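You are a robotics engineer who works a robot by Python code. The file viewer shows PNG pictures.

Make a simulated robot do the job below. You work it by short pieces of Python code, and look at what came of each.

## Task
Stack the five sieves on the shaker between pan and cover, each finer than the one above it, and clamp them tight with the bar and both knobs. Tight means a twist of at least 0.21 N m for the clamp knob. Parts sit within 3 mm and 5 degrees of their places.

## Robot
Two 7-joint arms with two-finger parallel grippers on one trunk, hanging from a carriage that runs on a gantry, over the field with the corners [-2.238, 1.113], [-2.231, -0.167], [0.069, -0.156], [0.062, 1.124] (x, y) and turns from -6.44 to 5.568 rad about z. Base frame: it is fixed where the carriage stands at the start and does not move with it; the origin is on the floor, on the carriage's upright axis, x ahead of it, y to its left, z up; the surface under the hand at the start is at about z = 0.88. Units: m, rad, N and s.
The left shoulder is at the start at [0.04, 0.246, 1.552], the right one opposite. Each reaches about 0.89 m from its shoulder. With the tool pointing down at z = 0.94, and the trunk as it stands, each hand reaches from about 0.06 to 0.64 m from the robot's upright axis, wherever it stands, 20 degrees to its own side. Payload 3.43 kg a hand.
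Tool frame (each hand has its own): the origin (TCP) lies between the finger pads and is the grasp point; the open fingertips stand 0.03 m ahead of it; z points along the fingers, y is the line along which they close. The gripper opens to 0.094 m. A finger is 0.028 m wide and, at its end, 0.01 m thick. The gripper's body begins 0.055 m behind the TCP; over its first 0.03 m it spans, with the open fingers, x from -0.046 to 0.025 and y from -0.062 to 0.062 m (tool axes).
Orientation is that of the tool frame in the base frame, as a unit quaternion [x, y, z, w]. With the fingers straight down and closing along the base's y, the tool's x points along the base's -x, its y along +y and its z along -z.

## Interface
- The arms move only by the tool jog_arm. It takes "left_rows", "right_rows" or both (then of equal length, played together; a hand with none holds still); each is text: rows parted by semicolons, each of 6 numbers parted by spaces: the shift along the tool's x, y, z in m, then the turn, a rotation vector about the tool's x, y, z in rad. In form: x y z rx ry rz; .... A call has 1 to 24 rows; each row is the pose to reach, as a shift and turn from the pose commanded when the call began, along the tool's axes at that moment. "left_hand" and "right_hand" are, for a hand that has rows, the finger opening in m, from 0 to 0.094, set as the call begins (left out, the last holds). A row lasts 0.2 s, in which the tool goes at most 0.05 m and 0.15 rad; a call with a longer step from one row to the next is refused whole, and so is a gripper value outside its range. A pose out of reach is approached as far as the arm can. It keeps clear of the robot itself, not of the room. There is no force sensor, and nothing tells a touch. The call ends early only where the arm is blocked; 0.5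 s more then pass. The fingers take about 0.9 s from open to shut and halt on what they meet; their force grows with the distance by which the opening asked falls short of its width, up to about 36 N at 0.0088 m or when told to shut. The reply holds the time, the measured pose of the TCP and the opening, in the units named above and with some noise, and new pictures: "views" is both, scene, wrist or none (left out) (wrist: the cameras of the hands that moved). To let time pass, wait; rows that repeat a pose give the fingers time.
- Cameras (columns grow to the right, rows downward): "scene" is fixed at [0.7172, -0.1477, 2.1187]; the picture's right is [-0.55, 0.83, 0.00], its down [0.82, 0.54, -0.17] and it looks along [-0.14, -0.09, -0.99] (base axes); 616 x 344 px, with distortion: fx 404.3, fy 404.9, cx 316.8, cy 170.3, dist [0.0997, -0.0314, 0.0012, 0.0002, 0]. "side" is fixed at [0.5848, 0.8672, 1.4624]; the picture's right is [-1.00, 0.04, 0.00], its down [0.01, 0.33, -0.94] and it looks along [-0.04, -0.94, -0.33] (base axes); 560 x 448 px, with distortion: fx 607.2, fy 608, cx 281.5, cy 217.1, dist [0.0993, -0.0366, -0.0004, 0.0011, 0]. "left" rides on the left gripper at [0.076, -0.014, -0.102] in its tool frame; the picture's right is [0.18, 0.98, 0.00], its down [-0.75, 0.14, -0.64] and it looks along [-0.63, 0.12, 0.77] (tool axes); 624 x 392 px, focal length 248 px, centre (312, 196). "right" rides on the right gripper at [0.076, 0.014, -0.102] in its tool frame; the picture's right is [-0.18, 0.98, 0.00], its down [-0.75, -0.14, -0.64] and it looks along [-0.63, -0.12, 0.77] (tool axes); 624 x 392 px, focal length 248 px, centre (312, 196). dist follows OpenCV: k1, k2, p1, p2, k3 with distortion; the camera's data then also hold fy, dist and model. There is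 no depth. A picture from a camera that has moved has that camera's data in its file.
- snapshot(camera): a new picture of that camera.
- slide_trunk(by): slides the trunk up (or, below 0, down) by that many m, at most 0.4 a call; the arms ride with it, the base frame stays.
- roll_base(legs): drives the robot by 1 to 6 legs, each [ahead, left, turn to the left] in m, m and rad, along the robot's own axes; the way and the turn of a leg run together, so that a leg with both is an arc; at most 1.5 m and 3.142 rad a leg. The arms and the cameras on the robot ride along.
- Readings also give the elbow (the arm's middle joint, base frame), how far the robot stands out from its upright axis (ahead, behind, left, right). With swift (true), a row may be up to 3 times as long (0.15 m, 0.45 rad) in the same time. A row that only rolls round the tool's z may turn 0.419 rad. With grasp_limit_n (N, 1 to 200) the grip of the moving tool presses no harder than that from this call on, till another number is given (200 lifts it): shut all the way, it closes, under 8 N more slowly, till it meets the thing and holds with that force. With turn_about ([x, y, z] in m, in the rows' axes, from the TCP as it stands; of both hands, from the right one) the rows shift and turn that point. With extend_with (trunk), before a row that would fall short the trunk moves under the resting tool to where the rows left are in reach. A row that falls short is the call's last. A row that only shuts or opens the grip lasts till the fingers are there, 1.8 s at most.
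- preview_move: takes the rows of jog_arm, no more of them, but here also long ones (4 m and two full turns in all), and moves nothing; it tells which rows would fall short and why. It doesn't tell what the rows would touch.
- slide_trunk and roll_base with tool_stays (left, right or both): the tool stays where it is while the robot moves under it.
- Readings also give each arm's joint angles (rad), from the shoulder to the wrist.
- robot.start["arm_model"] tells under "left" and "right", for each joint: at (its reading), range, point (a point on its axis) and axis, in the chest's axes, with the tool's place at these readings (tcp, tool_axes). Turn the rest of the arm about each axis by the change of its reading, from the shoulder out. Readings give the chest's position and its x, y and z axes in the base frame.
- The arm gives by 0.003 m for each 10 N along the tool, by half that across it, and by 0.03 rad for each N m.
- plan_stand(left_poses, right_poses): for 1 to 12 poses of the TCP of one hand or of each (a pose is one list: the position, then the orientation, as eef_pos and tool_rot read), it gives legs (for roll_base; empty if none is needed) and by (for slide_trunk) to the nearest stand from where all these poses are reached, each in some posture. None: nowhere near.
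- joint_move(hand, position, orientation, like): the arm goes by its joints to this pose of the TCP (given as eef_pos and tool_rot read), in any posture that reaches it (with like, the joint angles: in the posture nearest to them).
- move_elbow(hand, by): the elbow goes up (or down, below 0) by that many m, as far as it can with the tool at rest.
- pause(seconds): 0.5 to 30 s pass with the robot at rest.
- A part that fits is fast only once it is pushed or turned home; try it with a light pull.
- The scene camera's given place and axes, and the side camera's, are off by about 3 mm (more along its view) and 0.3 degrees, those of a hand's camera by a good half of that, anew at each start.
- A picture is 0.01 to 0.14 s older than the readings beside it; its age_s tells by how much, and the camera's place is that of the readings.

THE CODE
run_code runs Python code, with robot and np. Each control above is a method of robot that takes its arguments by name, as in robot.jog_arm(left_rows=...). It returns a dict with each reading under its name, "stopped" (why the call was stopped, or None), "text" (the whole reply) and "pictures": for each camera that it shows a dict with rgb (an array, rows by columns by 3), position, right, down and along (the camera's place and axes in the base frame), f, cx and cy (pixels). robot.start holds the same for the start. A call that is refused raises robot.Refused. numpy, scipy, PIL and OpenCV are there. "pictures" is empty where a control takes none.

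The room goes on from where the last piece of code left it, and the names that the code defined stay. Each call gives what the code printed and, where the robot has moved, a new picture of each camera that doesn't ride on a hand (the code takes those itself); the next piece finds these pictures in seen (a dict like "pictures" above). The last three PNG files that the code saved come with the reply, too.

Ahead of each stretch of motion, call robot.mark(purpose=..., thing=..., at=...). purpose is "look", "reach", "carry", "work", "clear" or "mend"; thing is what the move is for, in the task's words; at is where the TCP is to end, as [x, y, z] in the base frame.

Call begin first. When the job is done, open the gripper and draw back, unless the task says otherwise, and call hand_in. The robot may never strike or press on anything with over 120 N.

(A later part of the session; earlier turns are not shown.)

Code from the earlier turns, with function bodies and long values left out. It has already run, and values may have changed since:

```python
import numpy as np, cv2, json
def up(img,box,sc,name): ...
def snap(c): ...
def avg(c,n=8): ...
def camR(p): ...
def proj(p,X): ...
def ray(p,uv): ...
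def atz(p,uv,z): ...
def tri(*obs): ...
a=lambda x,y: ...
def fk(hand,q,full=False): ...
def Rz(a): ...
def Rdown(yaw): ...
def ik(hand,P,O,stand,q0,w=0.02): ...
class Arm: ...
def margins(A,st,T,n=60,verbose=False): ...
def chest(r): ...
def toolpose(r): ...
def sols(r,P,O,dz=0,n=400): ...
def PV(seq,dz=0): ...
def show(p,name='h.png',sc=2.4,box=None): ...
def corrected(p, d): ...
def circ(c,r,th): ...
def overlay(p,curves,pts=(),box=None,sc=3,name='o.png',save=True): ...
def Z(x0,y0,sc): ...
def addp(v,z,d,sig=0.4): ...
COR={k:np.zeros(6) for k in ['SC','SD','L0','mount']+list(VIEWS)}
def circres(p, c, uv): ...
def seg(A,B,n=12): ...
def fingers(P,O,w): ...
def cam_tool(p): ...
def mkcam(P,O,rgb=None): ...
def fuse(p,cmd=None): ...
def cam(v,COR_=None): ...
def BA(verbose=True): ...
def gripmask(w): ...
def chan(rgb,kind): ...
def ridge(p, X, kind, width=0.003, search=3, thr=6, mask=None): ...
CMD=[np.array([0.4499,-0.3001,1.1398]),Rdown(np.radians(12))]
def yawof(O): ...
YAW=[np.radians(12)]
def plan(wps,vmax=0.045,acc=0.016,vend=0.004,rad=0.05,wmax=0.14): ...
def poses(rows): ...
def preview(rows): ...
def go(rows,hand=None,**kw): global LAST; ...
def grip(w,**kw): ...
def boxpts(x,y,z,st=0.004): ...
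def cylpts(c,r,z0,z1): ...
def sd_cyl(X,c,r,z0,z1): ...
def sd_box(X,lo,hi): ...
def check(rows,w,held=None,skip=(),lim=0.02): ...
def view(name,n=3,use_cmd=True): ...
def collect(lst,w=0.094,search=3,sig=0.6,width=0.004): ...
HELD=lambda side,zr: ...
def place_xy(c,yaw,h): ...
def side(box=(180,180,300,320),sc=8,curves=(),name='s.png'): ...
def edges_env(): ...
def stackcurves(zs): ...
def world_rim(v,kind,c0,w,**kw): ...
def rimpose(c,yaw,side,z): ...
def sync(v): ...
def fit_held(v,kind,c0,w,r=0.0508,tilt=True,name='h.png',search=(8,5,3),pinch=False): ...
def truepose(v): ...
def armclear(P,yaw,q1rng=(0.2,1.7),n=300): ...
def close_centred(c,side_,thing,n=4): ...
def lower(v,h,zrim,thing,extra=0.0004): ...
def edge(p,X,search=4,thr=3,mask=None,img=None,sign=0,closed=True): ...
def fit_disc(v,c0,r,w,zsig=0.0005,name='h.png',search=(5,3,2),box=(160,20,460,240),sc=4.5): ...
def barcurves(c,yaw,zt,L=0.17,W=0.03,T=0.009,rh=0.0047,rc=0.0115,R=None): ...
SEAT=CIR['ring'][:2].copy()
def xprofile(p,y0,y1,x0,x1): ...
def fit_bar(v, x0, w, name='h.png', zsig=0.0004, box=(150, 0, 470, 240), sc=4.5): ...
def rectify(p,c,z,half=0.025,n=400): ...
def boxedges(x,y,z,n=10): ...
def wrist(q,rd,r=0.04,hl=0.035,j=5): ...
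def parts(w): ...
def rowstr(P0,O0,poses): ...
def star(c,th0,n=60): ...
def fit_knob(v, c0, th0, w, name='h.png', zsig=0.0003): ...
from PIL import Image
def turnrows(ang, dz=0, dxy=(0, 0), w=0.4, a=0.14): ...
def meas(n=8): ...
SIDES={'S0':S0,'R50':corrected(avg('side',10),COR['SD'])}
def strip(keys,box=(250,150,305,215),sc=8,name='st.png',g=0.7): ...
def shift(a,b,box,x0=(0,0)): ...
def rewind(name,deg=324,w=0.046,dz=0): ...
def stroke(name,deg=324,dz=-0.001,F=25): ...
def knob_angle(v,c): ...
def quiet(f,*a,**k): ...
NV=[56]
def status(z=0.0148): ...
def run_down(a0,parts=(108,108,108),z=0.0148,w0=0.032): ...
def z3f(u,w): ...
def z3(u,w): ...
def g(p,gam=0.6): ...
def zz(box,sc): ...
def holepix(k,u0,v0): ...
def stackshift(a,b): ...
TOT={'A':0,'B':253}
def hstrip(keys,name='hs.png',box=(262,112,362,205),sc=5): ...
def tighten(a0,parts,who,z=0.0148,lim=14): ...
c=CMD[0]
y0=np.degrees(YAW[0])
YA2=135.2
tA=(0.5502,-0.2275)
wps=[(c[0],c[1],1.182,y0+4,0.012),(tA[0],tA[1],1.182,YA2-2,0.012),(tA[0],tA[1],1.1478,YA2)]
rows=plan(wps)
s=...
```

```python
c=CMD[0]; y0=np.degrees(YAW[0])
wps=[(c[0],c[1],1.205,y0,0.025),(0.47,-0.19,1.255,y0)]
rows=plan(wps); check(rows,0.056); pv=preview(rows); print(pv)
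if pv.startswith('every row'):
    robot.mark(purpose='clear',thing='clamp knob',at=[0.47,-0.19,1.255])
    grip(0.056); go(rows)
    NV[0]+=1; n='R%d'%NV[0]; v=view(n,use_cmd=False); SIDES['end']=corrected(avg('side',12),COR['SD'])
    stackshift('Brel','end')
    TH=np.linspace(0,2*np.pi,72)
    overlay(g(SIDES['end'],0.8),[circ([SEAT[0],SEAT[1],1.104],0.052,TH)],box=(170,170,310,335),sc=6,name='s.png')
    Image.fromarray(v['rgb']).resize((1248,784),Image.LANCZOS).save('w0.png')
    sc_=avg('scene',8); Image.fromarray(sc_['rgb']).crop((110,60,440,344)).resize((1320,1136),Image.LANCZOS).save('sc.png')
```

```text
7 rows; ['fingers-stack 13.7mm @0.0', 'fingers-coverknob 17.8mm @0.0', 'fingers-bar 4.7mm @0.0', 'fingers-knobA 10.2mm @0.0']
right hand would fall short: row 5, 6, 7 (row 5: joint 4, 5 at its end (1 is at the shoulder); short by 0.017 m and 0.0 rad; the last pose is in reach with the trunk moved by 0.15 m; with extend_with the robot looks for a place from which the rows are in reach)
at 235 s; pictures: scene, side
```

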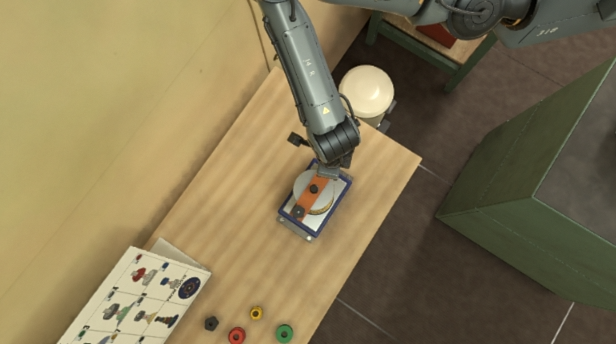

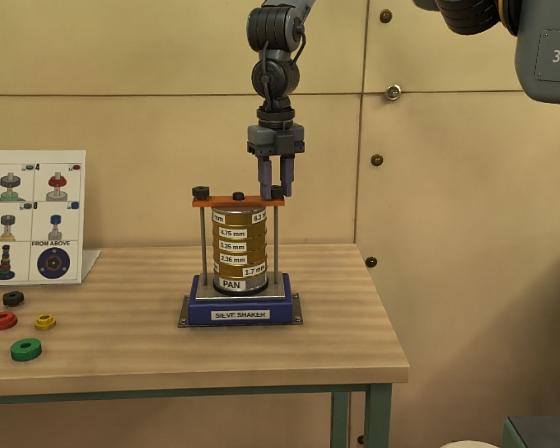

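```python
cands={}
for e in[(0.55,-0.228,1.27),(0.55,-0.228,1.25),(0.55,-0.13,1.23),(0.54,-0.11,1.21),(0.53,-0.30,1.26),(0.55,-0.17,1.25)]:
    rows=plan([(c[0],c[1],1.20,y0,0.025),(*e,y0)]); cands[e]=rows; print(e,preview(rows)[:150])
```

```text
(0.55, -0.228, 1.27) every row is in reach
(0.55, -0.228, 1.25) every row is in reach
(0.55, -0.13, 1.23) every row is in reach
(0.54, -0.11, 1.21) every row is in reach
(0.53, -0.3, 1.26) every row is in reach
(0.55, -0.17, 1.25) every row is in reach
at 235 s; pictures: scene, side
```

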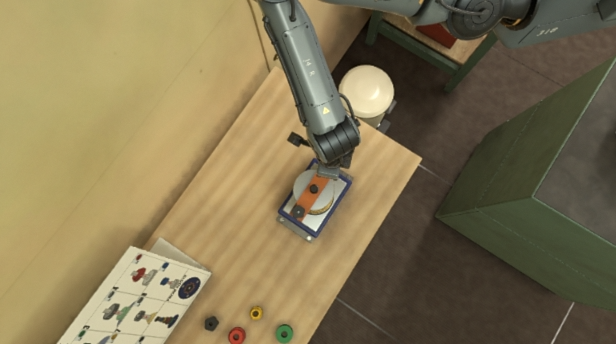

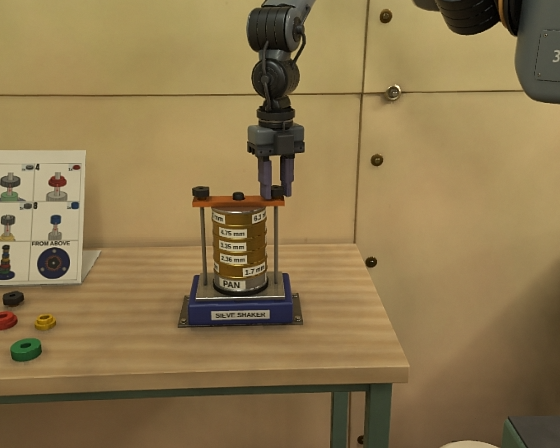

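```python
rows=plan([(c[0],c[1],1.268,y0)]); print(preview(rows))
robot.mark(purpose='clear',thing='clamp knob',at=[float(c[0]),float(c[1]),1.268])
grip(0.056); go(rows)
NV[0]+=1; n='R%d'%NV[0]; v=view(n,use_cmd=False); SIDES['end']=corrected(avg('side',12),COR['SD'])
stackshift('Brel','end')
TH=np.linspace(0,2*np.pi,72)
overlay(g(SIDES['end'],0.8),[],box=(170,170,310,335),sc=6,name='s.png')
Image.fromarray(v['rgb']).resize((1248,784),Image.LANCZOS).save('w0.png')
s0=robot.start['pictures']['scene']['rgb']; s1=avg('scene',8)['rgb']
Image.fromarray(np.hstack([s0[60:344,110:440],s1[60:344,110:440]])).resize((1650,710),Image.LANCZOS).save('sc.png')
```

```text
every row is in reach
t 235.4 n 1 pos [ 0.55   -0.2274  1.1485] err mm [-0.2  0.1  0.8] mrad [-3.9 -2.2 -1.8] w 0.0554 q [0.679, 2.007, -1.211, 2.272, -0.993, -0.037, 0.763] stopped None
t 237.0 n 6 pos [ 0.5499 -0.2277  1.2698] err mm [-0.3 -0.2  1.8] mrad [-2.8 -0.5 -1.8] w 0.0554 q [0.763, 2.203, -0.897, 2.353, -1.236, 0.286, 0.796] stopped None
barB [-0.05 -0.08]; barA [ 0.09 -0.05]; covknob [0.09 0.01]; knobA [ 0.01 -0.  ]; cover [ 0.01 -0.01]; s5 [0.01 0.03]; s4 [-0.01  0.  ]; s3 [-0.01  0.01]; s2 [-0.01  0.  ]; s1 [0. 0.]; pan [-0.01  0.01]; base [0. 0.];
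at 237 s; pictures: scene, side, s.png, w0.png, sc.png
```

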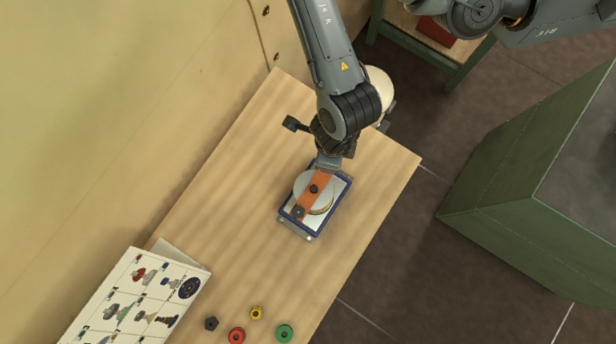

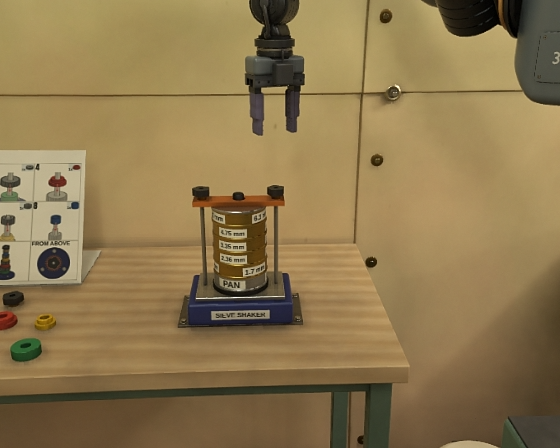

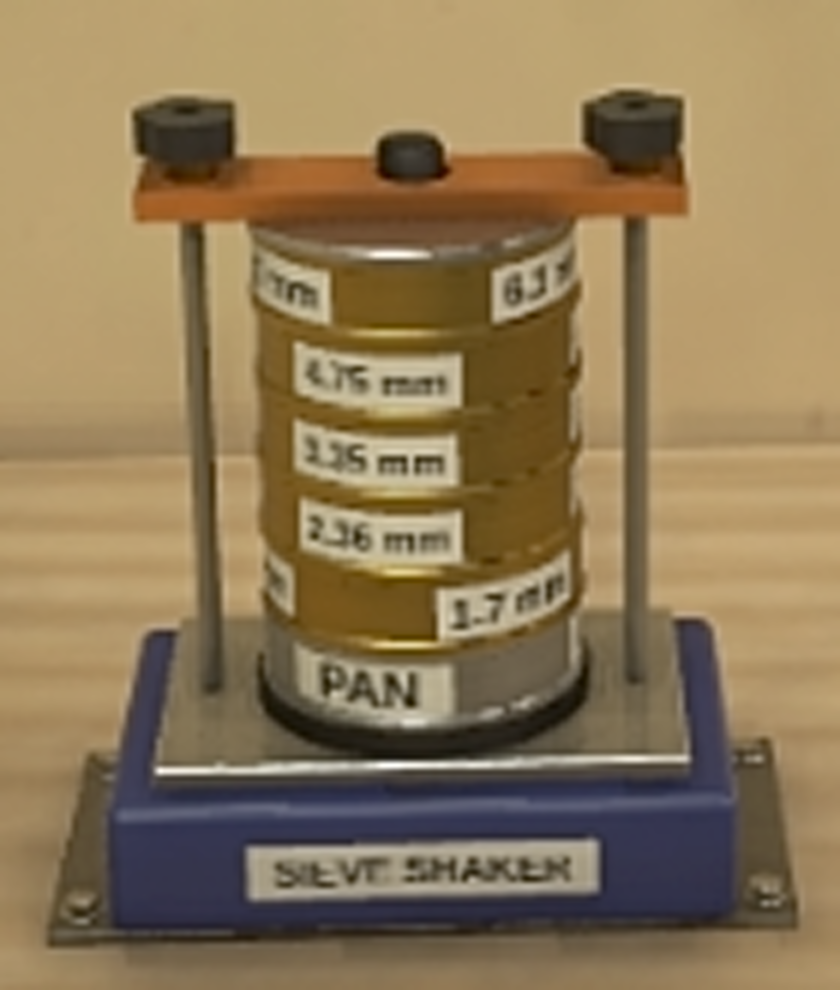

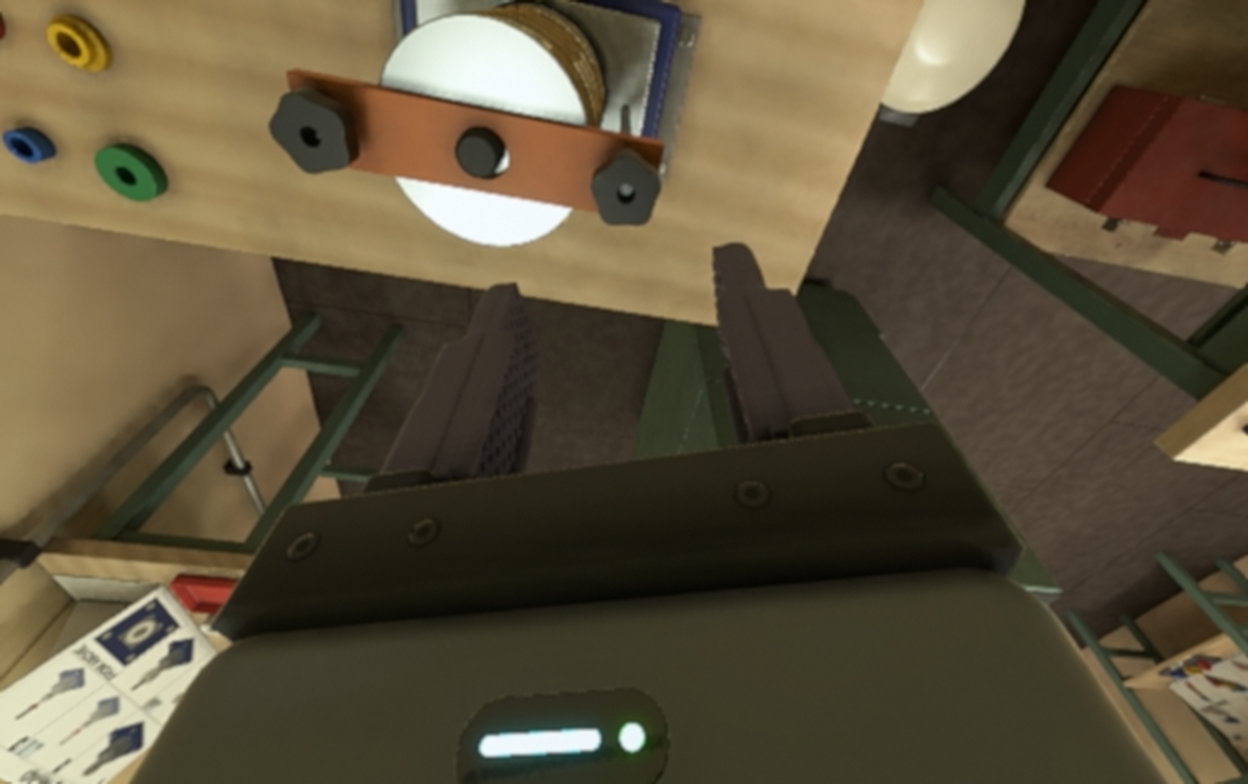

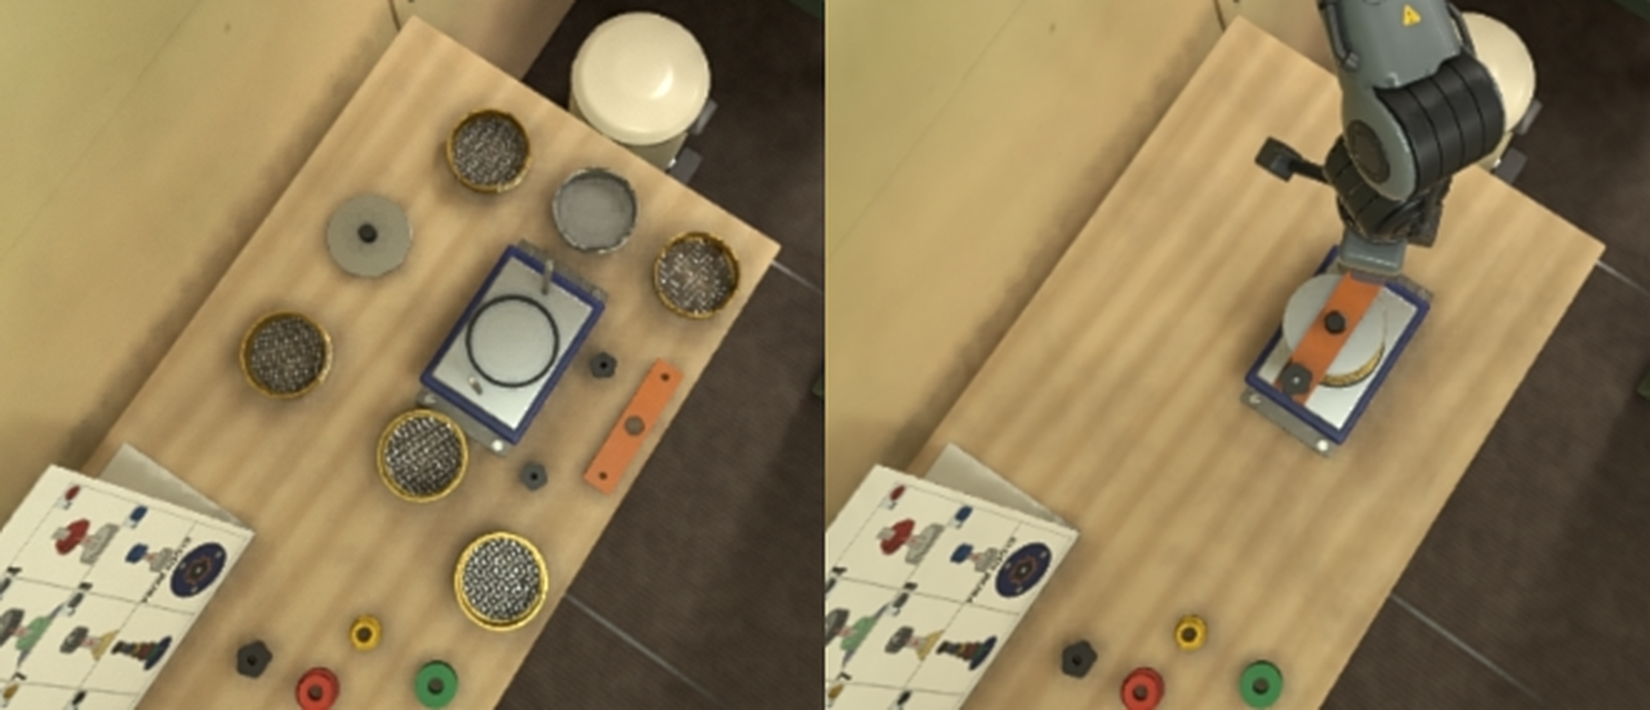

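Request:
hand_in()

```text
Handed in.
```

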